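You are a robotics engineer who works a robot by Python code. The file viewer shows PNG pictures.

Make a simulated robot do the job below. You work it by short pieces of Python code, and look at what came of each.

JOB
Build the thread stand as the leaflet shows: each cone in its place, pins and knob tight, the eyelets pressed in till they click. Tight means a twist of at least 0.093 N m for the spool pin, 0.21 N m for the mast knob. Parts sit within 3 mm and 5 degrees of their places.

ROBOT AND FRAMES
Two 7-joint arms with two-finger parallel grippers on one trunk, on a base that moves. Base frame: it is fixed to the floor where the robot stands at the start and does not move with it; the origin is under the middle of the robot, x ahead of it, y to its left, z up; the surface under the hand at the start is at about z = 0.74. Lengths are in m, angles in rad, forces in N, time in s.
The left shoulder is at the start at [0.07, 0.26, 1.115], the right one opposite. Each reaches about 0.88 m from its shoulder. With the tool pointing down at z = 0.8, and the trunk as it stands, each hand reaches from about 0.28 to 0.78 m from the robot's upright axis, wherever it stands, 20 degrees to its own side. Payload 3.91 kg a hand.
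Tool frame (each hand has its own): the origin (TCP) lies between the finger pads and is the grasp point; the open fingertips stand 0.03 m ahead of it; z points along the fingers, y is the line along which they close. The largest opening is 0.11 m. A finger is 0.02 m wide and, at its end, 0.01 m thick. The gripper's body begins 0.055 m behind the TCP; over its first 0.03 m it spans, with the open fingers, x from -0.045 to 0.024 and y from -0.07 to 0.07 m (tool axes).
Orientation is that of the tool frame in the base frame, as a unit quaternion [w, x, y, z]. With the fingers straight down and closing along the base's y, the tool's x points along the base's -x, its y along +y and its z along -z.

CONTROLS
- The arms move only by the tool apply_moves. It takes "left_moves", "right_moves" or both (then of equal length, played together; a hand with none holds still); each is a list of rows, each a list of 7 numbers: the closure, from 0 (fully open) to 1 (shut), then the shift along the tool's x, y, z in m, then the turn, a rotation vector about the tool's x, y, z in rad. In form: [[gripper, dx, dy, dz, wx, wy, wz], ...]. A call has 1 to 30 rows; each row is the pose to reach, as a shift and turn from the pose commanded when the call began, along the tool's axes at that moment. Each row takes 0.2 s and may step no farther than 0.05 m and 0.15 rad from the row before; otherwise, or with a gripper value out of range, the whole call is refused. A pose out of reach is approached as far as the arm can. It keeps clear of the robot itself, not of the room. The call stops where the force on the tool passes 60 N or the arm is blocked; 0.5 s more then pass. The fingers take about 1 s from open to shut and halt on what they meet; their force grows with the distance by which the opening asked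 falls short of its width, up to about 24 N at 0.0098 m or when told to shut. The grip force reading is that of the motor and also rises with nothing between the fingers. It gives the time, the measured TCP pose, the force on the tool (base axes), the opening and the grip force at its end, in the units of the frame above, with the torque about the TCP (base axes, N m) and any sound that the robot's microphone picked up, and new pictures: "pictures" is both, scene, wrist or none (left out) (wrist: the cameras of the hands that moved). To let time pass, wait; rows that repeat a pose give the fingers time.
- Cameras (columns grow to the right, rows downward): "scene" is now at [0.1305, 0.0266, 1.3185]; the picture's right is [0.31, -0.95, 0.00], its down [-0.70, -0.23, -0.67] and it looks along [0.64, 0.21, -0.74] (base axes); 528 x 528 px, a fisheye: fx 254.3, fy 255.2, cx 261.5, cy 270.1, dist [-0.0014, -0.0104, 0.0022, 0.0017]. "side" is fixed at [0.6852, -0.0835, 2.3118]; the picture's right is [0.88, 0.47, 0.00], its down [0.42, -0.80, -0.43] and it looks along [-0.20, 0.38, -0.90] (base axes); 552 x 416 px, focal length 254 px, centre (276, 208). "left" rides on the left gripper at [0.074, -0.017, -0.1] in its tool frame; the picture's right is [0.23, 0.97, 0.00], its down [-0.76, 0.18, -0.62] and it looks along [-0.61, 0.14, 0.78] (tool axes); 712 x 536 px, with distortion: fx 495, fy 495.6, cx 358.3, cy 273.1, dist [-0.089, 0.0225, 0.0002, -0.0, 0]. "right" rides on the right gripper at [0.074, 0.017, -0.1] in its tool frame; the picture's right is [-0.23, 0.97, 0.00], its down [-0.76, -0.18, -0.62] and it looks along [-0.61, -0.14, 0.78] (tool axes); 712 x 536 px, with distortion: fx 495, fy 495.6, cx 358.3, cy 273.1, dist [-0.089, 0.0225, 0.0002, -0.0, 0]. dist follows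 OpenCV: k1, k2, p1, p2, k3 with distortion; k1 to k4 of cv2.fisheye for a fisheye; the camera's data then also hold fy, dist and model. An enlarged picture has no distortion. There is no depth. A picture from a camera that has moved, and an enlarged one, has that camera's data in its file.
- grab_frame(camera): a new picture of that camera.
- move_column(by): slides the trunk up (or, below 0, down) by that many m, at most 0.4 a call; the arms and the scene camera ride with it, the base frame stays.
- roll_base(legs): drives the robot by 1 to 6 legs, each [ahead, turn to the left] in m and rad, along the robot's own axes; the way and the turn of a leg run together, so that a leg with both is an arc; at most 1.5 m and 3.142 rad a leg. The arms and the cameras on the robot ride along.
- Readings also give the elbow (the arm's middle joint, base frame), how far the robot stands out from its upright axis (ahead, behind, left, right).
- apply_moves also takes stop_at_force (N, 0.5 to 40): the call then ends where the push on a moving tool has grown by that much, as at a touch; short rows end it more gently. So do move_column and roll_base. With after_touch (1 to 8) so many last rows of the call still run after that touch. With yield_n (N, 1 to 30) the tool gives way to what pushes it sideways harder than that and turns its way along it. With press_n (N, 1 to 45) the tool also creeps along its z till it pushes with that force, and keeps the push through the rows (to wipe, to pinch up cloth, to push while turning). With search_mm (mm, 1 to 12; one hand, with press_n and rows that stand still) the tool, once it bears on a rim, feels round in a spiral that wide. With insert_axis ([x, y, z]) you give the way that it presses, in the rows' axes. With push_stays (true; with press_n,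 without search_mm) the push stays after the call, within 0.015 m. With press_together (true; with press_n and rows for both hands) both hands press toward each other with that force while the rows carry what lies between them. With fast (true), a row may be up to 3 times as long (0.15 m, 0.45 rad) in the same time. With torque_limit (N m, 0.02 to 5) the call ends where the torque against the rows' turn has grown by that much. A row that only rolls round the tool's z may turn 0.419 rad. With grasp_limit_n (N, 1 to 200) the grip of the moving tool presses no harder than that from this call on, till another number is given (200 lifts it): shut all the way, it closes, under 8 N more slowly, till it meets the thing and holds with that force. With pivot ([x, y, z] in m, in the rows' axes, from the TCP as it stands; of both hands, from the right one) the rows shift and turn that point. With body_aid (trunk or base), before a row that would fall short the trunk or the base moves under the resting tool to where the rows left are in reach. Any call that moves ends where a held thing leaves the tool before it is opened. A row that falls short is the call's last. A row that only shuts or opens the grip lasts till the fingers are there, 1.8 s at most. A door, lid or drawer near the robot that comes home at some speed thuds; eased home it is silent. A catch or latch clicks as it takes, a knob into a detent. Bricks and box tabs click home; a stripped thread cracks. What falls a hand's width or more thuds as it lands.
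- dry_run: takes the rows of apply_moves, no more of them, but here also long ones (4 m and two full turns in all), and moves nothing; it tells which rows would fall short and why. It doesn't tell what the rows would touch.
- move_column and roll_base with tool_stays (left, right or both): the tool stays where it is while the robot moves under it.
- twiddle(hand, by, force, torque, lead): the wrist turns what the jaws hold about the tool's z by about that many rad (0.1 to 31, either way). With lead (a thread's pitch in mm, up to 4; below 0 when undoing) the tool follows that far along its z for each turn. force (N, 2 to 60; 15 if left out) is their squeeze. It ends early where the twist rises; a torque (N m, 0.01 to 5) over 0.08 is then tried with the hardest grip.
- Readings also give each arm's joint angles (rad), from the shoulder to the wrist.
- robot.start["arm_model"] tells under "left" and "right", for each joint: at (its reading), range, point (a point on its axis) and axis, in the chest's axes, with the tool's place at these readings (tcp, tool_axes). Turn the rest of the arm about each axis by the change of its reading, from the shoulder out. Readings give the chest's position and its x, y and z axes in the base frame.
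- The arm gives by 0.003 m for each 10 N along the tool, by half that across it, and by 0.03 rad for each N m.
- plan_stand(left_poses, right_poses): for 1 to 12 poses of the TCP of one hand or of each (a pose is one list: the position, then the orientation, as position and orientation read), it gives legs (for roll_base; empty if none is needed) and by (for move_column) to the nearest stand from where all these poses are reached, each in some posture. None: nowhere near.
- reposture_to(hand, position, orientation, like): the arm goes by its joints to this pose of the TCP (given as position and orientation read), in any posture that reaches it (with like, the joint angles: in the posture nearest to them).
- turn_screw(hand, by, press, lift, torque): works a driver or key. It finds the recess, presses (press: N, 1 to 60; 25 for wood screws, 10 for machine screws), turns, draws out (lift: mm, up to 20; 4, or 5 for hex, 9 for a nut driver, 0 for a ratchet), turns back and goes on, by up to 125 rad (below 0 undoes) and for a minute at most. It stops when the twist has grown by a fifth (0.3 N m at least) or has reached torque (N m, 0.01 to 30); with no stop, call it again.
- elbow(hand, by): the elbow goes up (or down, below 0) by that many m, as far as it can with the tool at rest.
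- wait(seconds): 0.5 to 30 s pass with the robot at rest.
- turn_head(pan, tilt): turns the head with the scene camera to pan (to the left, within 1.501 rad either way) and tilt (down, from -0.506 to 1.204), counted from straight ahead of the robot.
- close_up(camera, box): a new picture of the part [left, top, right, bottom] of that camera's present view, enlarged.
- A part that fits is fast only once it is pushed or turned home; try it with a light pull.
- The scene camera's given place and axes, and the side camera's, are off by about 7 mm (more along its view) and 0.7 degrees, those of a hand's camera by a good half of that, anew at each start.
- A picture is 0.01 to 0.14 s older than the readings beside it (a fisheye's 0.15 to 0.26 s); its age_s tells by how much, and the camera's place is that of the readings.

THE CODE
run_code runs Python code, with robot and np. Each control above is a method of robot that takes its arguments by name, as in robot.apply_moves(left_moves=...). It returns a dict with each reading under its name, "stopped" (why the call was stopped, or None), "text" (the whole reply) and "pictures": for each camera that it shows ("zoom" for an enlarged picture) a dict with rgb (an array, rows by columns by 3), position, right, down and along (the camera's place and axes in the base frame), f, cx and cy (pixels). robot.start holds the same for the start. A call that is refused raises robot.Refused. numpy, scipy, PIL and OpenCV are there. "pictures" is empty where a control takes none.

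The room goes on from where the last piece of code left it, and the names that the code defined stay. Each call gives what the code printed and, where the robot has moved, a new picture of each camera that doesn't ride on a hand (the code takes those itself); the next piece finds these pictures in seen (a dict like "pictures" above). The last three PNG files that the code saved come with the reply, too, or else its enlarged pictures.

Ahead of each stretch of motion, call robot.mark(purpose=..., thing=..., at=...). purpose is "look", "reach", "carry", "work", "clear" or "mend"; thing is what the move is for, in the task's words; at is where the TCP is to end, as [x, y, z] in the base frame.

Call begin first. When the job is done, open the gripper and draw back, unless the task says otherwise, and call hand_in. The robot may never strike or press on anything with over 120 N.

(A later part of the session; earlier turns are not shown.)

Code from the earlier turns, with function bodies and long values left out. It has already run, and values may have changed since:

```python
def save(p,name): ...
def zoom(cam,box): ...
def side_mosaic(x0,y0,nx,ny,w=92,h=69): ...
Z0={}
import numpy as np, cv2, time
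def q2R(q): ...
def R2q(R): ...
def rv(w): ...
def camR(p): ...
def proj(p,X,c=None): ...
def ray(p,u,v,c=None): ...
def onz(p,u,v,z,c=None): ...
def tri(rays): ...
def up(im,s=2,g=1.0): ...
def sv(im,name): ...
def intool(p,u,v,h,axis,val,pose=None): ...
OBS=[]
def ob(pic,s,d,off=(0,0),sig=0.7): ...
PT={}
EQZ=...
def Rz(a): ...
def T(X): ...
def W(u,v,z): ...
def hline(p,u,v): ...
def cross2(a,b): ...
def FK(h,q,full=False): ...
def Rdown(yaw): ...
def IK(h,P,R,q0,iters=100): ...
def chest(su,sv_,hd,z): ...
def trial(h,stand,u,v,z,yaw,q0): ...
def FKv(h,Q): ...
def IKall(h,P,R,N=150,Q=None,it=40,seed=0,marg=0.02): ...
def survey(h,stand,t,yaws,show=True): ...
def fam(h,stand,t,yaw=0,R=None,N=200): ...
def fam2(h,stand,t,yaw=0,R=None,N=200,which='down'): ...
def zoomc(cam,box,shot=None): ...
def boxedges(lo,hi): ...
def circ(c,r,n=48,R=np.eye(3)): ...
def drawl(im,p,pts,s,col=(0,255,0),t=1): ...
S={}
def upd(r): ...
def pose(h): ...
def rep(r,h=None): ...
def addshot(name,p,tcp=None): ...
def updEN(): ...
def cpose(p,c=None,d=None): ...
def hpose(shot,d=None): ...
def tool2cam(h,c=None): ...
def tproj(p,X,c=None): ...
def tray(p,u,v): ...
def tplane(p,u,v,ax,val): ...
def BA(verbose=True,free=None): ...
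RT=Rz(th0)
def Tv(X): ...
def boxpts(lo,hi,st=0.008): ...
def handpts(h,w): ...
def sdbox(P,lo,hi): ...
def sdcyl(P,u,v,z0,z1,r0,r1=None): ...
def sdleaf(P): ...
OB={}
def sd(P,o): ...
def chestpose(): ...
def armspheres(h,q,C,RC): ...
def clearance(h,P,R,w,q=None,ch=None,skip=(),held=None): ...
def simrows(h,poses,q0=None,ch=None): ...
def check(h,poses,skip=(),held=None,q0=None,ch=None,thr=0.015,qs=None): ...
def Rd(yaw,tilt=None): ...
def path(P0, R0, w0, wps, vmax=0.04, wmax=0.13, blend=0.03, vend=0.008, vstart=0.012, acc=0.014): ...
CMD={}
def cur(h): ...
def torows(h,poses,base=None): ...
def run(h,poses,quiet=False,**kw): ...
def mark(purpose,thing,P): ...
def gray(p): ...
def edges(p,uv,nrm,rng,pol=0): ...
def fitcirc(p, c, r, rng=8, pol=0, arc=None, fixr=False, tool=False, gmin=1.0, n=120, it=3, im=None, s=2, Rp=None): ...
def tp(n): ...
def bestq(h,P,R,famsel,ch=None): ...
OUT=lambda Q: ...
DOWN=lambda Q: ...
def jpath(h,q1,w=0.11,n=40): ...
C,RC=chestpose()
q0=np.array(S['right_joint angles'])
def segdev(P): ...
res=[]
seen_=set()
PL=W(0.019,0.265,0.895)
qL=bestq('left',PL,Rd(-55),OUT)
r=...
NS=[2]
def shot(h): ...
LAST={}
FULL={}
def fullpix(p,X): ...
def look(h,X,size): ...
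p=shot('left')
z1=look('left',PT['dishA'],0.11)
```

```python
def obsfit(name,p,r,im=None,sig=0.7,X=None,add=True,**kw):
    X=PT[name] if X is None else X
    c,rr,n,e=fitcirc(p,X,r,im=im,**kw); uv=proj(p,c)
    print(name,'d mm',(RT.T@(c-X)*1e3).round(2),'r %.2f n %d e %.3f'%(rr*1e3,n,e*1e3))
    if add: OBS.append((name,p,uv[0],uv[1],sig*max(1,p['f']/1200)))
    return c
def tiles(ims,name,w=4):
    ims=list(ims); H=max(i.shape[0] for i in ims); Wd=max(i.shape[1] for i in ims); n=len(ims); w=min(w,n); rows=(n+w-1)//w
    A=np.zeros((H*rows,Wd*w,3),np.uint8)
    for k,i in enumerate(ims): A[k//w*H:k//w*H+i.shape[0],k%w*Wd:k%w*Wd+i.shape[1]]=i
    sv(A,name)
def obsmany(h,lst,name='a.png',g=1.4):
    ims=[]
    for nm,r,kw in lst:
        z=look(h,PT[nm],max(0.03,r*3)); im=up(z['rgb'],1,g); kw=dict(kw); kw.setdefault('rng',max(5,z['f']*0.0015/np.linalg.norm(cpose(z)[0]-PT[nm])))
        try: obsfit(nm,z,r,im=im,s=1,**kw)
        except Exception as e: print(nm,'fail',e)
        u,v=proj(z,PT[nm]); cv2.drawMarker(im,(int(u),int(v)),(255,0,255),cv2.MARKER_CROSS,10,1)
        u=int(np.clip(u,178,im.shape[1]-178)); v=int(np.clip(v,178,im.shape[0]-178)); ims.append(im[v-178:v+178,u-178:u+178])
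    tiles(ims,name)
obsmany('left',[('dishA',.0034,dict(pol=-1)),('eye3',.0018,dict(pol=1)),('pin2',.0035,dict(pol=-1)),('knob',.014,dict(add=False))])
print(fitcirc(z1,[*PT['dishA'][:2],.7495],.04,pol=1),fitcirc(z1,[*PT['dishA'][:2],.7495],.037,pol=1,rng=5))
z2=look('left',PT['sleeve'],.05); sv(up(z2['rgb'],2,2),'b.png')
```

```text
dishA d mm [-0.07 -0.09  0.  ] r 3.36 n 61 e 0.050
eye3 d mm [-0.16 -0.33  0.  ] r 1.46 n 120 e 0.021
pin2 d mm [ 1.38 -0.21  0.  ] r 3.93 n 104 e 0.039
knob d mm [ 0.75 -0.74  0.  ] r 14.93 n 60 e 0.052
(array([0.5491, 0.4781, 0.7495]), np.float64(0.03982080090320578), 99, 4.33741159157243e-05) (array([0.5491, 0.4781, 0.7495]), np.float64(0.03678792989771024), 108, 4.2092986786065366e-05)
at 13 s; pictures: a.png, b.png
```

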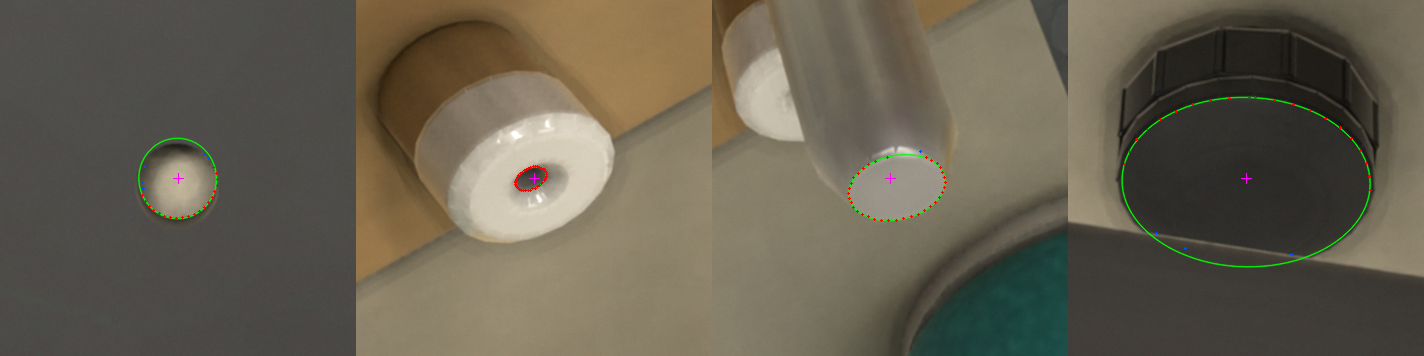

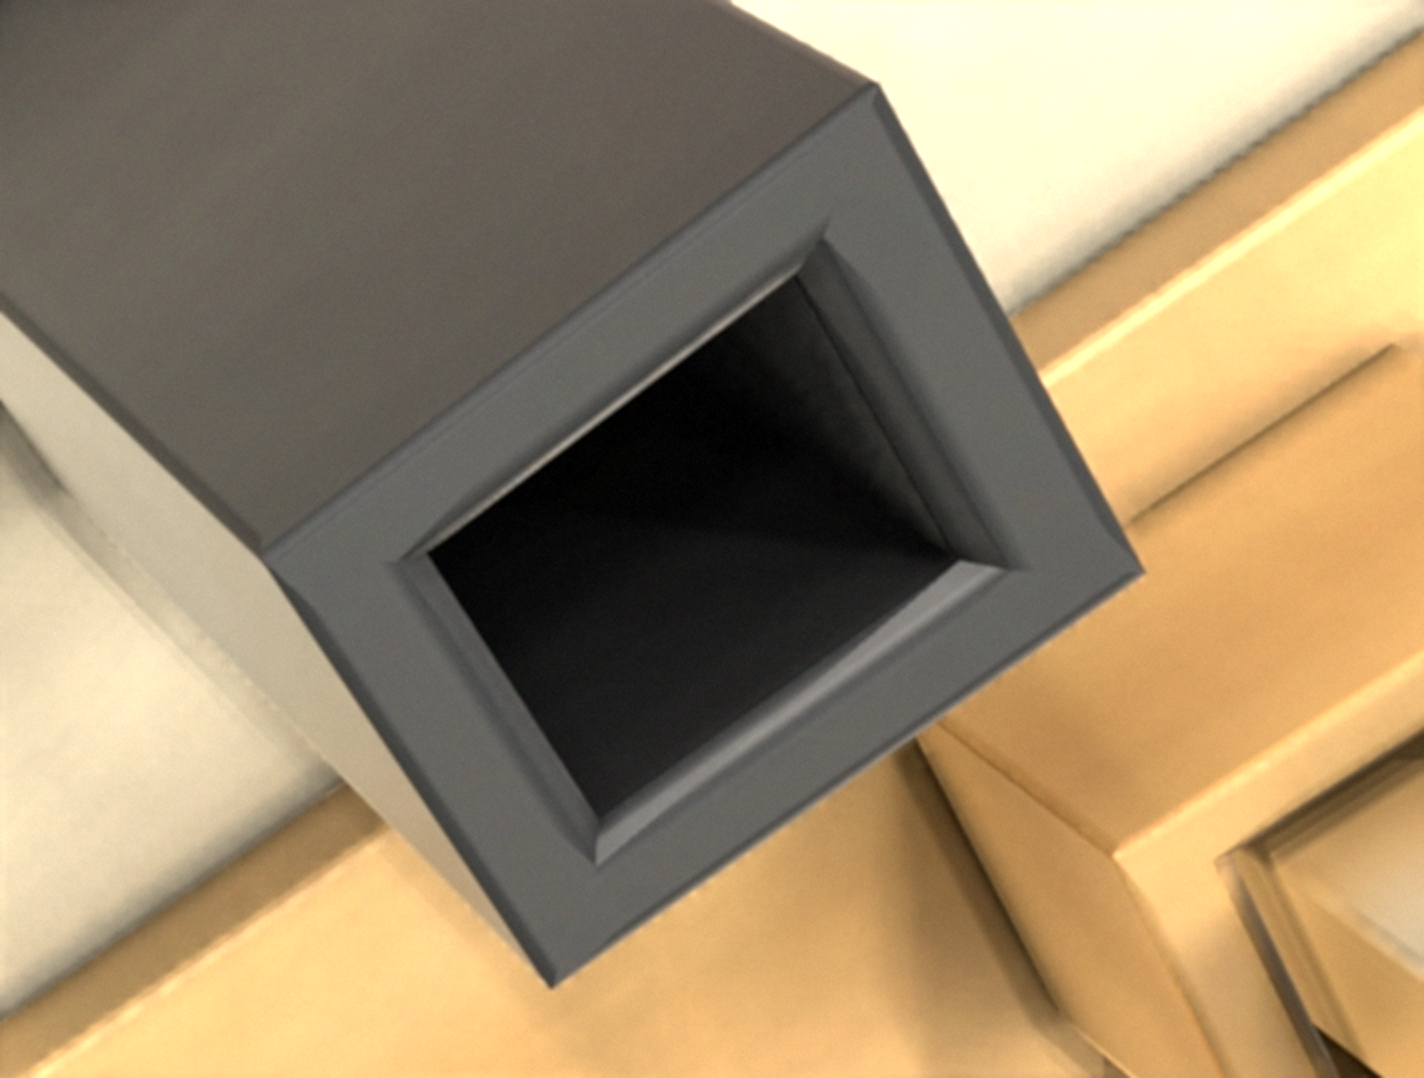

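```python
OBS[:]=[o for o in OBS if not(o[0]=='eye3' and o[1]['shot']==LAST['left'])]
cs=np.array([onz(z2,u/2,v/2,PT['sleeve'][2]) for u,v in [(879,84),(1145,570),(554,990),(265,556)]]); print(Tv(cs),np.linalg.norm(cs-np.roll(cs,1,0),axis=1))
uv=proj(z2,cs.mean(0)); OBS.append(('sleeve',z2,uv[0],uv[1],2))
BA()
c=fitcirc(z1,[*PT['dishA'][:2],.7495],.04,pol=1)[0]; print(T(c))
G=np.array([c[0],c[1],0.7718])
ps=path(*cur('left'),[(G+[0,0,.04],None,0.096),(G,None,None)]); check('left',ps,skip=('dishA',))
r=run('left',ps)
p=shot('left'); z1=look('left',PT['dishA'],0.11); im=up(z1['rgb'],2,1.5)
Ph,Rh=hpose(LAST['left']); c0=Rh.T@(c-Ph); print('pred tool',c0)
print(fitcirc(z1,c0,.0368,pol=1,rng=8,tool=True,im=im),fitcirc(z1,c0,.0398,pol=1,rng=8,tool=True,im=im)); sv(im,'a.png')
```

```text
[[0.0652 0.3658 0.809 ]
 [0.0921 0.3668 0.809 ]
 [0.0934 0.3399 0.809 ]
 [0.0662 0.3389 0.809 ]] [0.0269 0.0269 0.027  0.0272]
cost 42.9 n 174 ft [0.0094 0.0278]
scene [-0.0001  0.0023  0.0092  0.0118  0.0137 -0.0129] +- [0.001  0.0016 0.0015 0.0017 0.0017 0.0014]
side [ 0.0048  0.0036  0.0063  0.0057  0.0073 -0.0072] +- [0.0041 0.0036 0.0025 0.0023 0.0025 0.0015]
left [ 0.0018 -0.0005 -0.0038 -0.0098 -0.0022  0.0006] +- [0.0003 0.0012 0.0015 0.0017 0.0017 0.0014]
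right [-0.0015 -0.0033  0.005  -0.0002 -0.006   0.0028] +- [0.0003 0.0012 0.0014 0.0016 0.0016 0.0011]
[0.0195 0.2643 0.7495]
 check left 6 rows; ik err max 0.0000 q end [ 1.25  0.64 -2.14  1.86 -0.89 -0.45  1.76] | finger-table 2mm@5
t 14.6 stopped: None
  left T [0.0201 0.2651 0.771 ] yaw -54.9 zdir [-0.0024  0.0038 -1.    ] w 0.0958 gf 0.1 F [-0.5, -0.6, 0.2] M [-0.02, -0.06, -0.02]
    q [1.239, 0.637, -2.129, 1.85, -0.894, -0.45, 1.759] el [0.008 0.456 1.177]
  * left joints allow a turn about the tool's z of : [4.887, -1.222]
    off cmd mm [ 0.6  0.8 -0.8] mrad [3.8 2.4 1. ]
pred tool [-0.0001 -0.0011  0.0214]
Traceback (most recent call last):
  File "code26", line 12, in <module>
    print(fitcirc(z1,c0,.0368,pol=1,rng=8,tool=True,im=im),fitcirc(z1,c0,.0398,pol=1,rng=8,tool=True,im=im)); sv(im,'a.png')
          ~~~~~~~^^^^^^^^^^^^^^^^^^^^^^^^^^^^^^^^^^^^^^^^^
ValueError: operands could not be broadcast together with shapes (0,) (3,)
at 15 s; pictures: scene, side, 056_zoom.png
```

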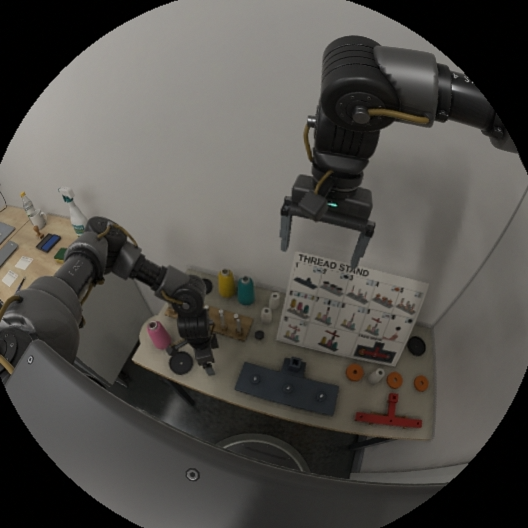

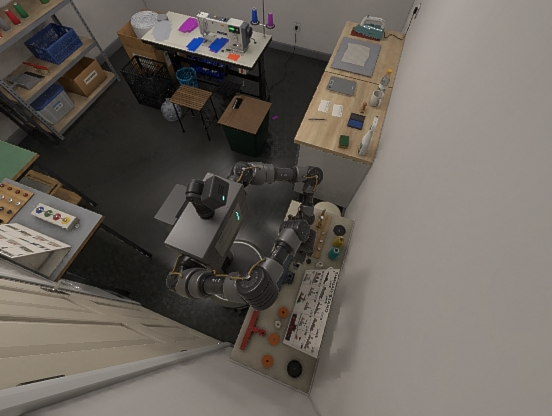

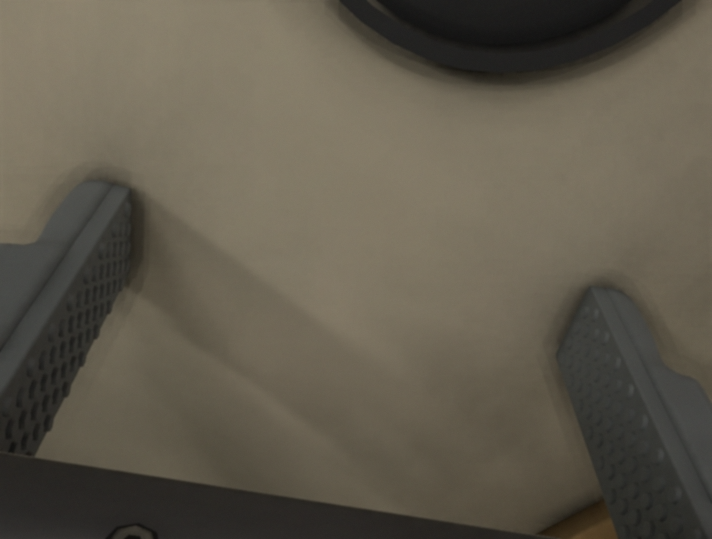

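```python
print(r['text'])
print(np.array(torows('left',ps,base=(PL,Rd(-55)))).round(4))
shot('scene'); z=look('scene',W(0,0.33,.75),0.25); sv(up(z['rgb'],2.4,1.3),'a.png'); sv(FULL['left']['rgb'],'b.png')
d=zoomc('side',[270,195,362,264],'side0'); sv(up(d['rgb'],2,1.3),'c.png')
```

```text
time: 14.6
left_position: [0.5497, 0.4786, 0.771]
left_orientation: [-0.002, 0.404, 0.915, 0.001]
left_wrist_force: [-0.5, -0.6, 0.2]
left_moment: [-0.02, -0.06, -0.02]
left_gripper_width: 0.0958
left_grip_force: 0.1
left_joint angles: [1.239, 0.637, -2.129, 1.85, -0.894, -0.45, 1.759]
left_elbow: [0.5137, 0.6668, 1.1767]
right_position: [0.6506, 0.2408, 1.228]
right_orientation: [0.0, -0.056, 0.998, 0.0]
right_wrist_force: [0.8, -0.3, -0.8]
right_moment: [-0.01, -0.02, -0.03]
right_gripper_width: 0.1102
right_grip_force: 0.1
right_joint angles: [2.225, -0.056, -1.803, 1.623, -1.258, 0.639, -3.009]
right_elbow: [0.5956, -0.0017, 1.519]
left joints allow a turn about the tool's z of: [4.887, -1.222]
trunk travel left (down, up): [-0.805, 0.135]
robot x, y, heading: [0.2006, 0.163, 0.109]
stands out: [0.503, 0.284, 0.544, 0.323]
chest position: [0.2004, 0.1661, 1.2955]
chest axes: [[0.9939, 0.1107, -0.0002], [-0.1107, 0.9939, 0.0], [0.0002, 0.0001, 1.0]]
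head pan, tilt: [0.318, 0.834]
[[ 0.0245 -0.0002  0.      0.016   0.      0.      0.    ]
 [ 0.0656 -0.0004  0.      0.0429  0.      0.      0.    ]
 [ 0.1113 -0.0007  0.      0.0727  0.      0.      0.    ]
 [ 0.1273 -0.0008  0.      0.0961  0.      0.      0.    ]
 [ 0.1273 -0.0008  0.      0.1129  0.      0.      0.    ]
 [ 0.1273 -0.0008  0.      0.1232  0.      0.      0.    ]]
at 15 s; pictures: a.png, b.png, c.png
```

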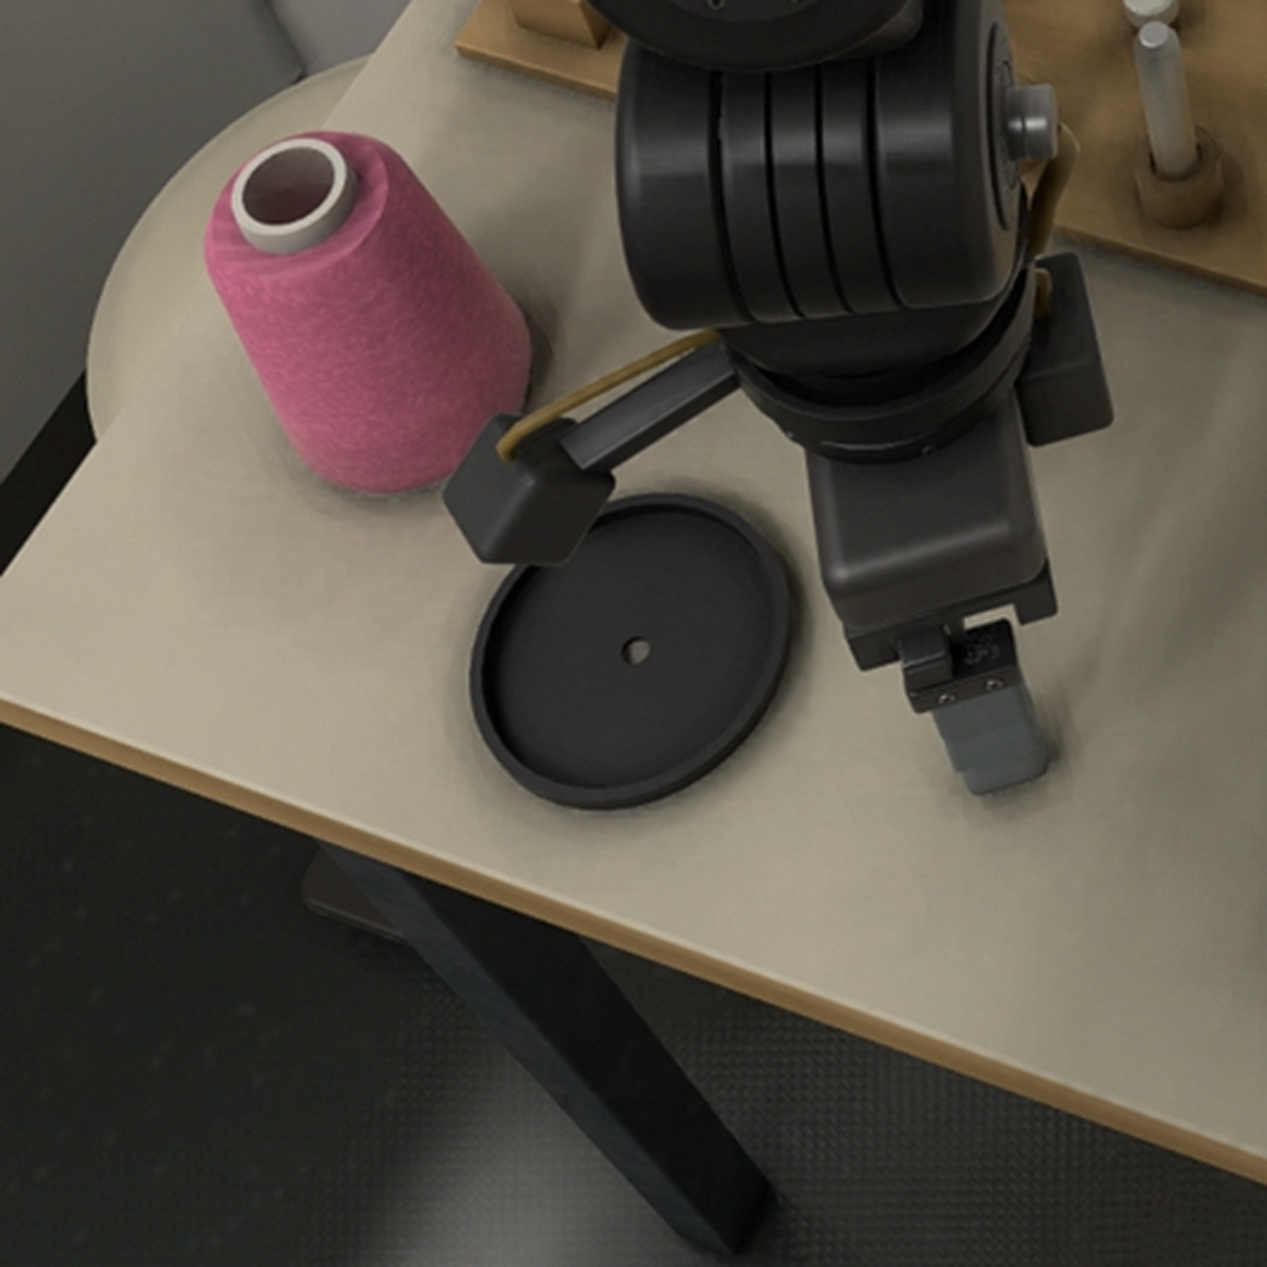

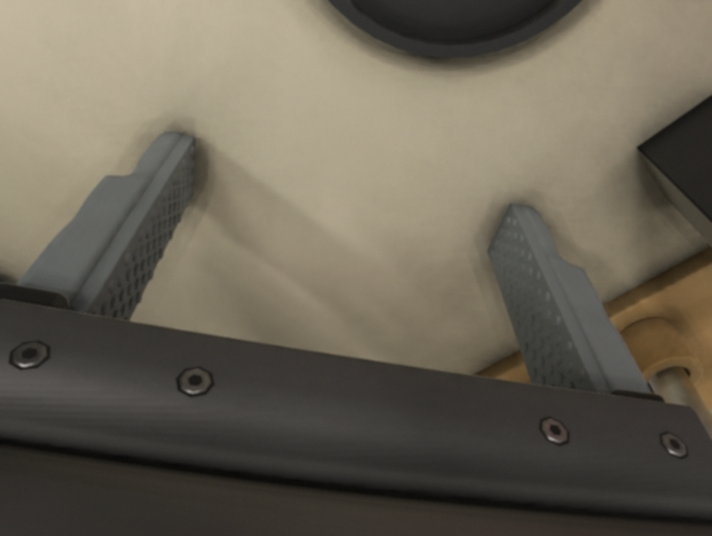

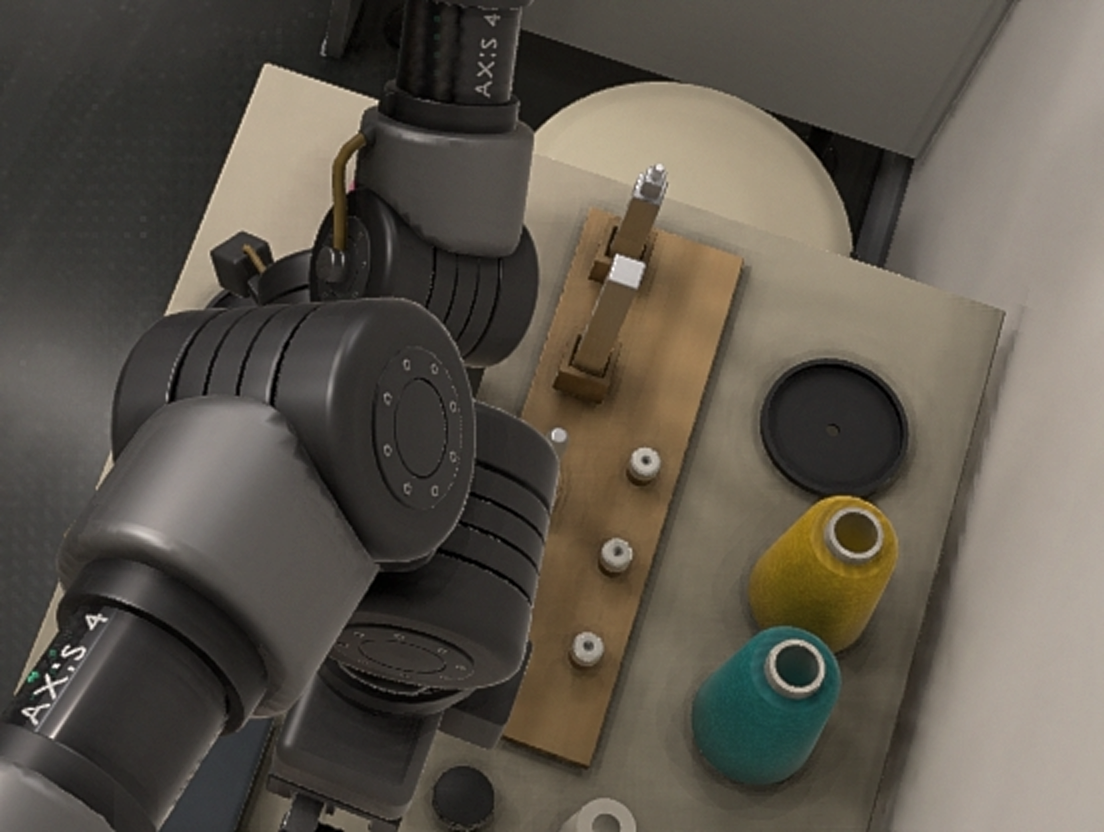

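```python
X=onz(z,636/2.4,650/2.4,0.742); print(T(X))
im=up(z['rgb'],2,1.3)
c,rr,n,e=fitcirc(z,[X[0],X[1],.7495],.0398,pol=1,rng=5,arc=(180,80),fixr=True,im=im); print(T(c),n,e)
zz=look('left',X,0.12); im2=up(zz['rgb'],2,1.5)
c2=fitcirc(zz,c,.0398,pol=1,rng=12,arc=(180,80),fixr=True,im=im2); print(T(c2[0]),c2[1:])
print('tool',Rh.T@(c-Ph))
print('cone',T(onz(z,291/2.4,188/2.4,PT['coneP'][2])),tp('coneP'))
sv(im2,'a.png')
for u,v,y in [(131,187,-.048),(131,278,-.048),(592,287,.048),(557,352,.048)]: print(tplane(z1,u,v,1,y))
```

```text
[-0.0252  0.3387  0.742 ]
[-0.0256  0.3384  0.7495] 45 9.397385593364413e-05
[-0.0255  0.3378  0.7495] (0.0398, 10, 6.524927933921746e-05)
tool [0.0864 0.0045 0.0218]
cone [0.0192 0.4315 0.8552] [0.0199 0.4317 0.8552]
[ 0.0098 -0.048   0.0277]
[-0.0119 -0.048   0.0292]
[0.0094 0.048  0.0272]
[-0.0091  0.048   0.0284]
at 15 s; pictures: a.png
```

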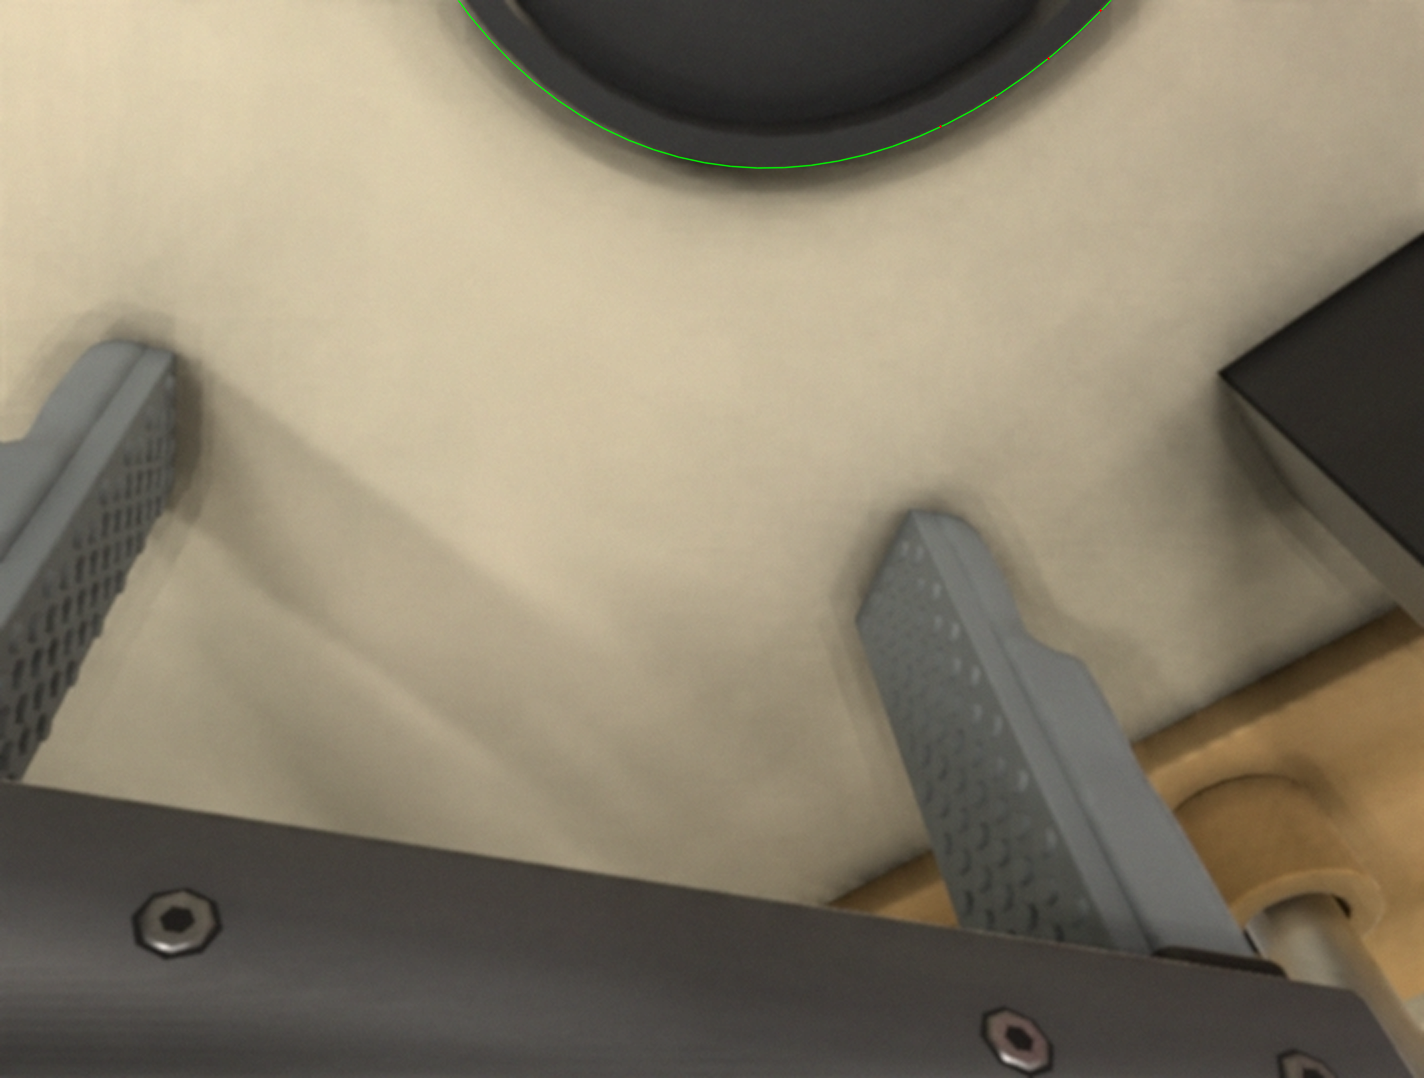

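```python
OB['dishA']=('cyl',-.0255,.338,.74,.7495,.04,.04)
G=W(-0.0255,0.338,0.772); P0=cur('left')[0]
mark('mend','first black dish',G)
ps=path(*cur('left'),[(P0+[0,0,.025],None,0.102),(G+[0,0,.025],Rd(-72),None),(G,None,None)],vmax=0.025,vend=0.005,acc=0.008,blend=0.02); check('left',ps)
r=run('left',ps)
p=shot('left'); z1=look('left',G-[0,0,.025],0.11); im=up(z1['rgb'],2,1.5)
Ph,Rh=hpose(LAST['left']); c0=Rh.T@(W(-0.0255,0.338,.7495)-Ph); print('pred tool',c0)
try: print(fitcirc(z1,c0,.0368,pol=1,rng=8,tool=True,im=im),fitcirc(z1,c0,.0398,pol=1,rng=8,tool=True,im=im))
except Exception as e: print(e)
sv(im,'a.png')
```

```text
check left 7 rows; ik err max 0.0001 q end [ 1.24  0.85 -2.22  1.95 -0.77 -0.5   1.29] | finger-table 2mm@6, finger-sleeve 10mm@2, finger-dishA 11mm@5
t 16.5 stopped: None
  left T [-0.0255  0.337   0.7728] yaw -71.9 zdir [ 0.0013  0.0015 -1.    ] w 0.1023 gf 0.1 F [-0.9, -0.9, 0.2] M [0.01, 0.0, -0.03]
    q [1.204, 0.874, -2.147, 1.96, -0.815, -0.52, 1.283] el [-0.05   0.528  1.183]
  * left joints allow a turn about the tool's z of : [4.363, -1.745]
    off cmd mm [-0.  -1.   0.8] mrad [ 1.5 -1.3  2.1]
pred tool [ 0.0009 -0.0005  0.0228]
(array([ 0.0017, -0.001 ,  0.0228]), np.float64(0.03636637000761493), 120, 7.515059646837176e-05) (array([ 0.0017, -0.001 ,  0.0228]), np.float64(0.039348293923161345), 120, 7.025587283941051e-05)
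at 16 s; pictures: scene, side, a.png
```

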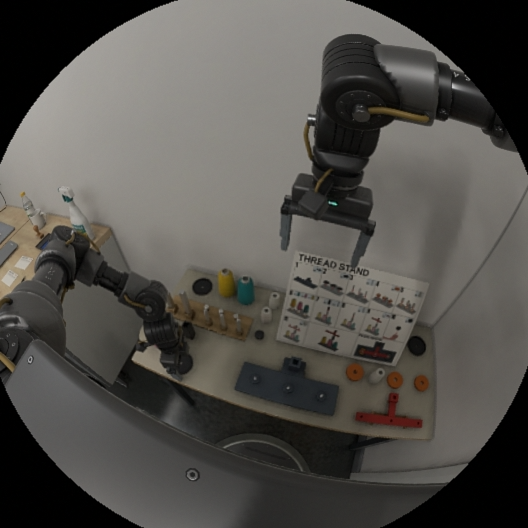

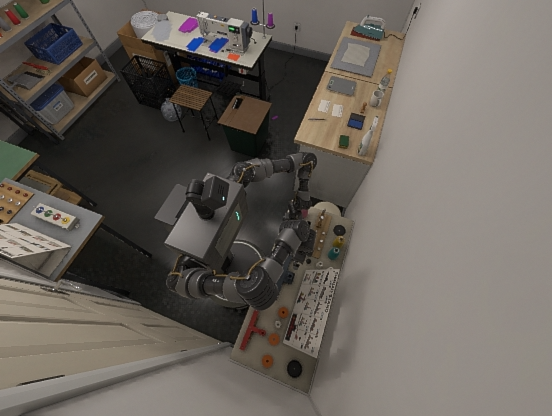

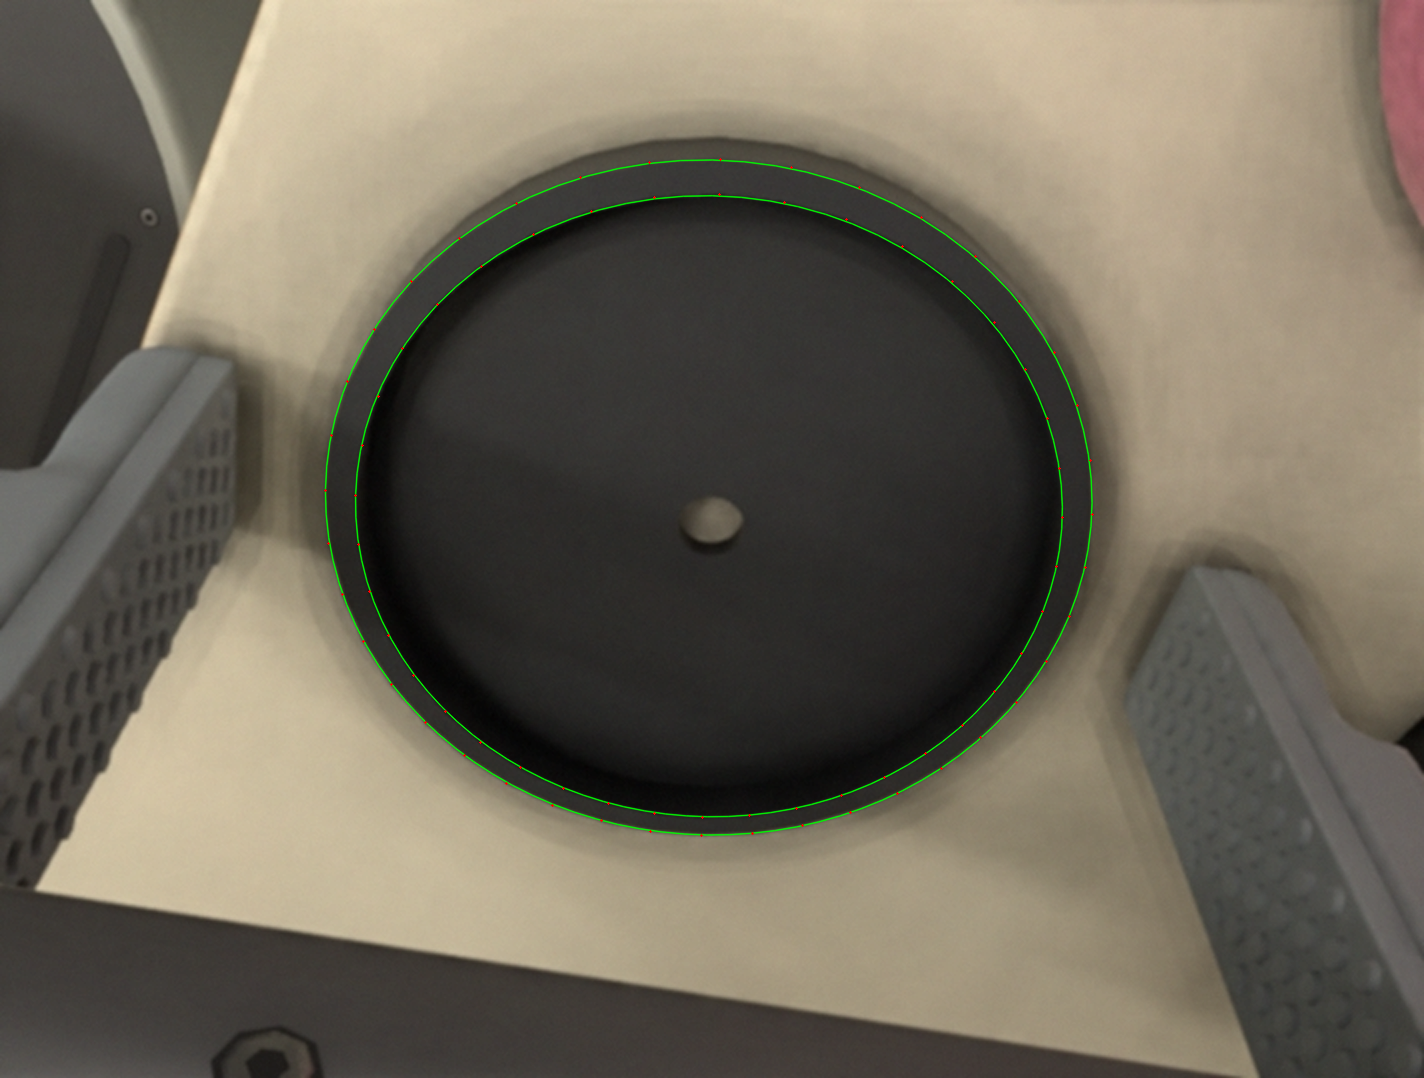

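```python
def grip(h,w,dP=None,**kw):
    P,R,_=cur(h); return run(h,[(P if dP is None else P+dP,R,w)],**kw)
mark('reach','first black dish',G)
r=grip('left',0.066)
def dishtool(h,zg=0.0243,im=None,s=2):
    Ph,Rh=hpose(LAST[h]); z=look(h,Ph+Rh@[0,0,zg],0.11); c=np.array([0,0,zg]); o=tool2cam(h)[0]
    im=up(z['rgb'],2,1.6)
    c1,r1,n,e=fitcirc(z,c,.037,pol=1,rng=14,tool=True,im=im)
    c1=o+(c1-o)*.037/r1; print('dish in tool',c1,n,e); return c1,z,im
shot('left'); c1,z,im=dishtool('left')
del OB['dishA']
DH=circ([0,0,.032],.04,24)
H=PT['studM'].copy(); H[2]=0.809; R1=Rd(-50); H[:2]-=(R1@c1)[:2]
P0=cur('left')[0]
mark('carry','first black dish',H-[0,0,.016])
ps=path(*cur('left'),[(P0+[0,0,.06],None,None,.045),(H+[0,0,.025],R1,None,.035),(H,None,None)],vend=0.005); check('left',ps,held=DH)
r=run('left',ps)
p=shot('left'); c1,z,im=dishtool('left'); sv(im,'a.png'); sv(up(p['rgb'],1.5,1.4),'b.png')
Ph,Rh=hpose(LAST['left']); print('stud in tool',Rh.T@(PT['studM']-Ph))
```

```text
t 17.2 stopped: None
  left T [-0.0252  0.3373  0.7726] yaw -71.9 zdir [ 0.0041  0.0018 -1.    ] w 0.0789 gf 23.2 F [-0.3, -0.1, 0.1] M [0.01, 0.01, 0.02]
    q [1.204, 0.874, -2.147, 1.958, -0.813, -0.518, 1.281] el [-0.05   0.528  1.183]
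  * left joints allow a turn about the tool's z of : [4.363, -1.745]
    off cmd mm [ 0.3 -0.7  0.6] mrad [ 1.8 -4.1  2.1]
dish in tool [ 0.0019 -0.0004  0.0197] 60 0.00015348497221347377
 check left 13 rows; ik err max 0.0001 q end [ 1.24 -0.04 -1.98  1.66 -1.2  -0.36  2.41] | 
t 20.1 stopped: None
  left T [ 0.0012 -0.0013  0.811 ] yaw -49.9 zdir [-0.0002 -0.0045 -1.    ] w 0.0789 gf 23.8 F [0.5, 0.4, -0.3] M [0.02, -0.01, -0.01]
    q [1.241, -0.031, -1.969, 1.669, -1.213, -0.365, 2.416] el [0.059 0.211 1.159]
  * left joints allow a turn about the tool's z of : [2.094, -0.698]
    off cmd mm [-0.6  0.7  2. ] mrad [-4.5  0.2  2.5]
dish in tool [0.0002 0.0007 0.0251] 114 9.329885676762759e-05
stud in tool [ 0.0011 -0.0005  0.0378]
at 20 s; pictures: scene, side, a.png, b.png
```

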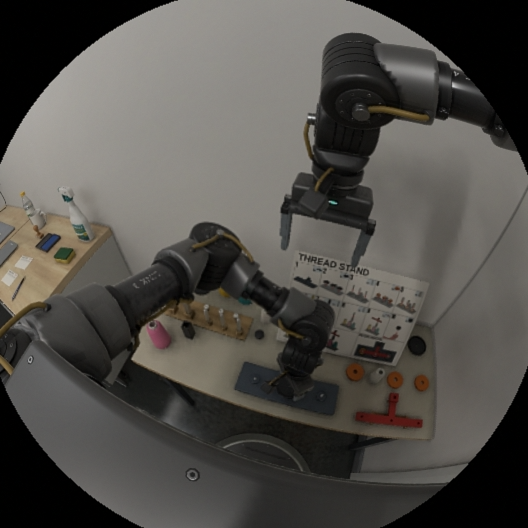

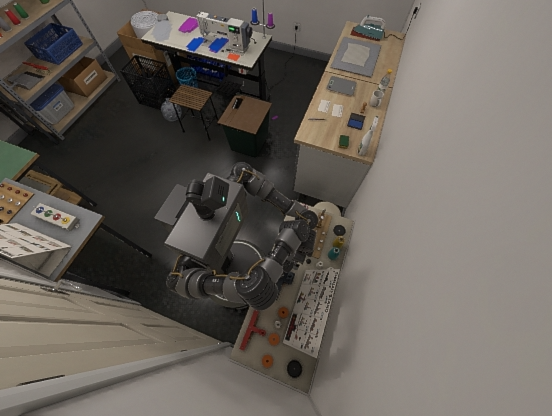

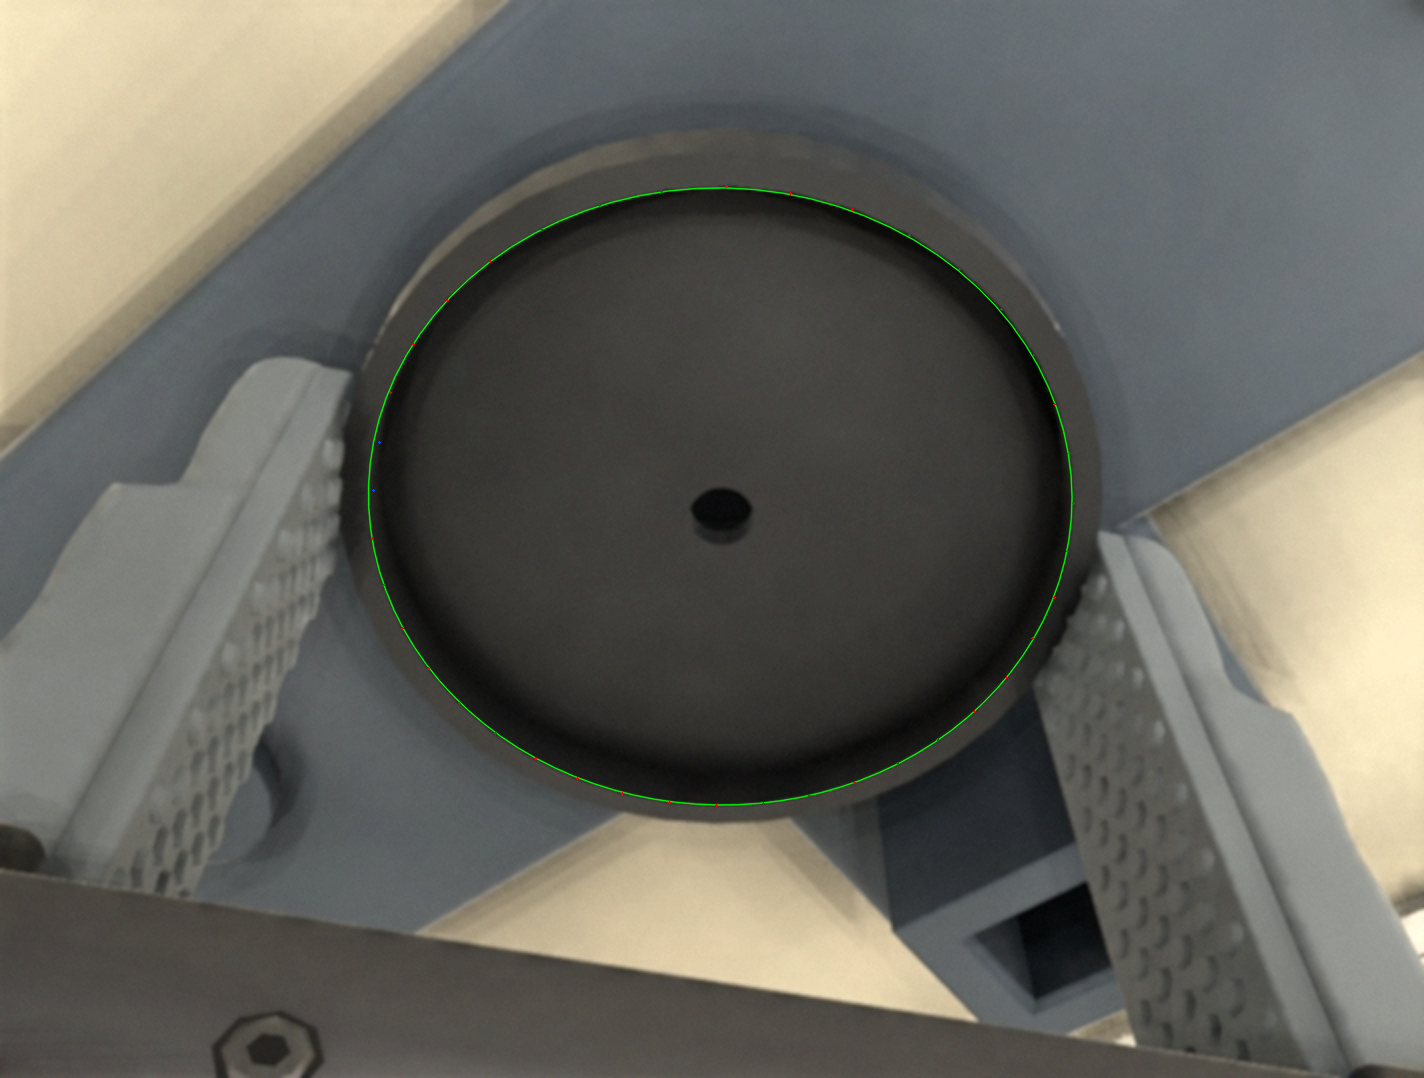

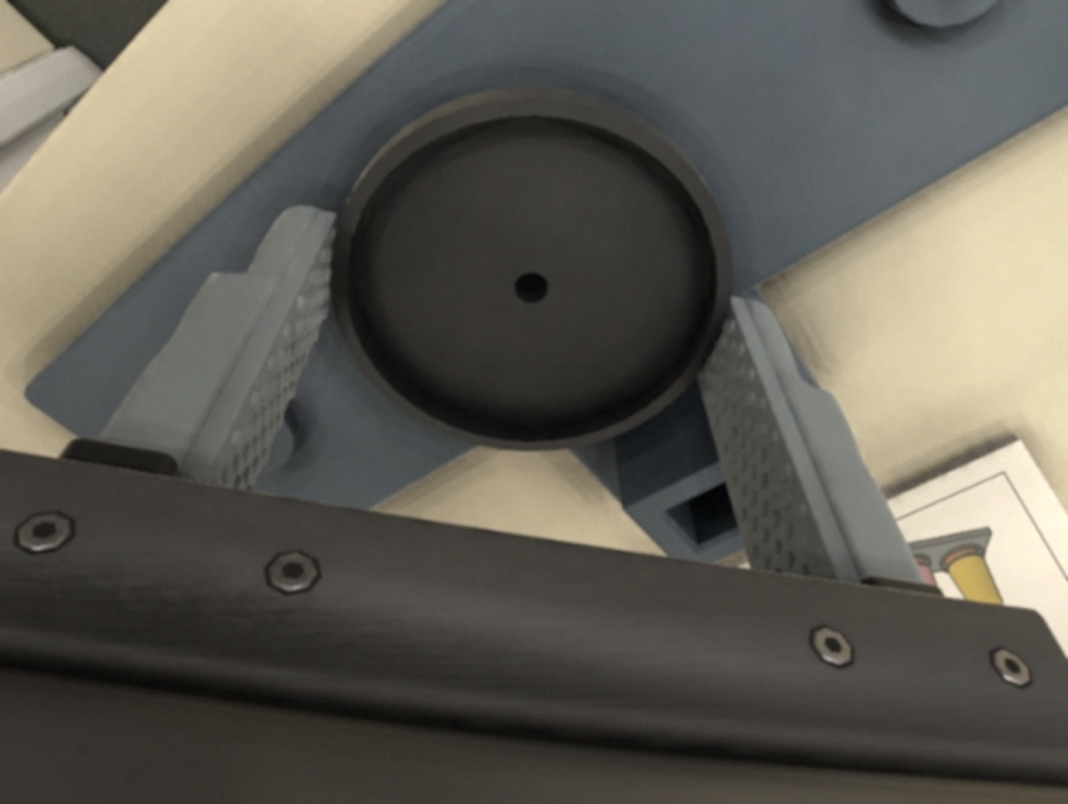

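```python
print(proj(z,PT['sk_fr'])*2,(893,931), T(onz(z,893/2,931/2,PT['sk_fr'][2])),tp('sk_fr'))
for k in 'LMR': PT['boss'+k]=np.array([*PT['stud'+k][:2],.761])
for nm,pic in [('bossR',Z0['r2']),('bossM',Z0['r2']),('bossL',Z0['t3']),('bossM',Z0['t3']),('bossR',Z0['t3']),('bossL',Z0['s3']),('bossM',Z0['s3']),('bossR',Z0['s4'])]:
    obsfit(nm,pic,.0138,rng=3,pol=-1,sig=0.4)
zb=look('left',PT['bossL'],.05); im=up(zb['rgb'],1,1.8)
obsfit('bossL',zb,.0138,im=im,s=1,rng=14,pol=-1,fixr=True,sig=1)
zs=look('left',PT['sk_fr'],.04); im2=up(zs['rgb'],1,2); u,v=proj(zs,PT['sk_fr']); cv2.drawMarker(im2,(int(u),int(v)),(255,0,255),cv2.MARKER_CROSS,10,1); print(u,v)
tiles([im,im2],'a.png')
```

```text
[888.277  943.0384] (893, 931) [ 0.0578 -0.0153  0.7916] [ 0.0593 -0.017   0.7916]
bossR d mm [0.22 0.01 0.  ] r 13.77 n 120 e 0.077
bossM d mm [0.24 0.21 0.  ] r 13.78 n 120 e 0.102
bossL d mm [-0.23 -0.2   0.  ] r 13.72 n 120 e 0.110
bossM d mm [-0.25 -0.09  0.  ] r 13.77 n 120 e 0.073
bossR d mm [-0.28 -0.2   0.  ] r 13.76 n 120 e 0.075
bossL d mm [0.01 0.28 0.  ] r 13.72 n 100 e 0.130
bossM d mm [-0.    0.23  0.  ] r 13.77 n 111 e 0.101
bossR d mm [0.01 0.23 0.  ] r 13.70 n 102 e 0.097
bossL d mm [-0.62 -0.09  0.  ] r 13.80 n 29 e 0.074
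353.2214164033785 267.1312310226848
at 20 s; pictures: a.png
```

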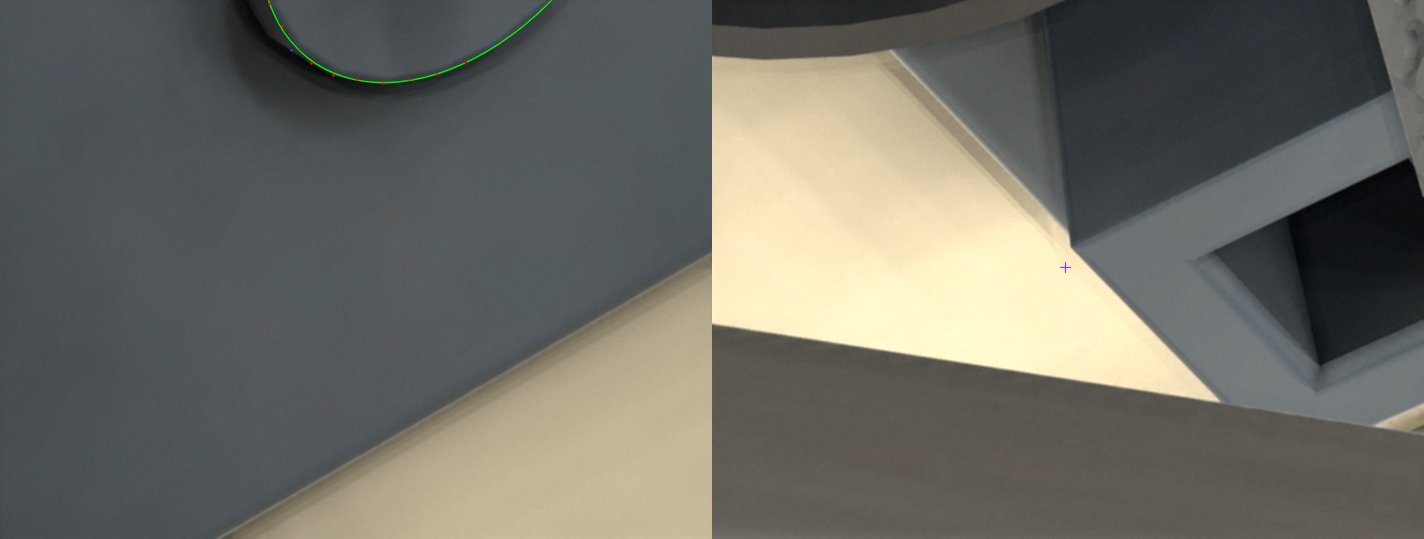

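```python
OBS.append(('sk_fr',zs,1071-712,247,1.5))
ob(Z0['r4'],2,{'lfF':(113,209)}); ob(Z0['s3'],2,{'lfF':(604,186)}); ob(Z0['t1'],2.4,{'lfF':(62,1245)}); ob(Z0['t3'],2.4,{'lfF':(494,14)})
EQZ.append(['bossL','bossM','bossR'])
PT['lfF']=tri([ray(o[1],o[2],o[3]) for o in OBS if o[0]=='lfF'])[0]
zl=look('left',PT['lfF'],.04); im2=up(zl['rgb'],1,1); u,v=proj(zl,PT['lfF']); cv2.drawMarker(im2,(int(u),int(v)),(255,0,255),cv2.MARKER_CROSS,10,1); print(u,v)
zh=look('left',Ph+Rh@[0,0,.03],.02)
tiles([im2,up(zh['rgb'],1,3)],'a.png')
```

```text
451.6370207311754 267.09337404201773
at 20 s; pictures: a.png
```

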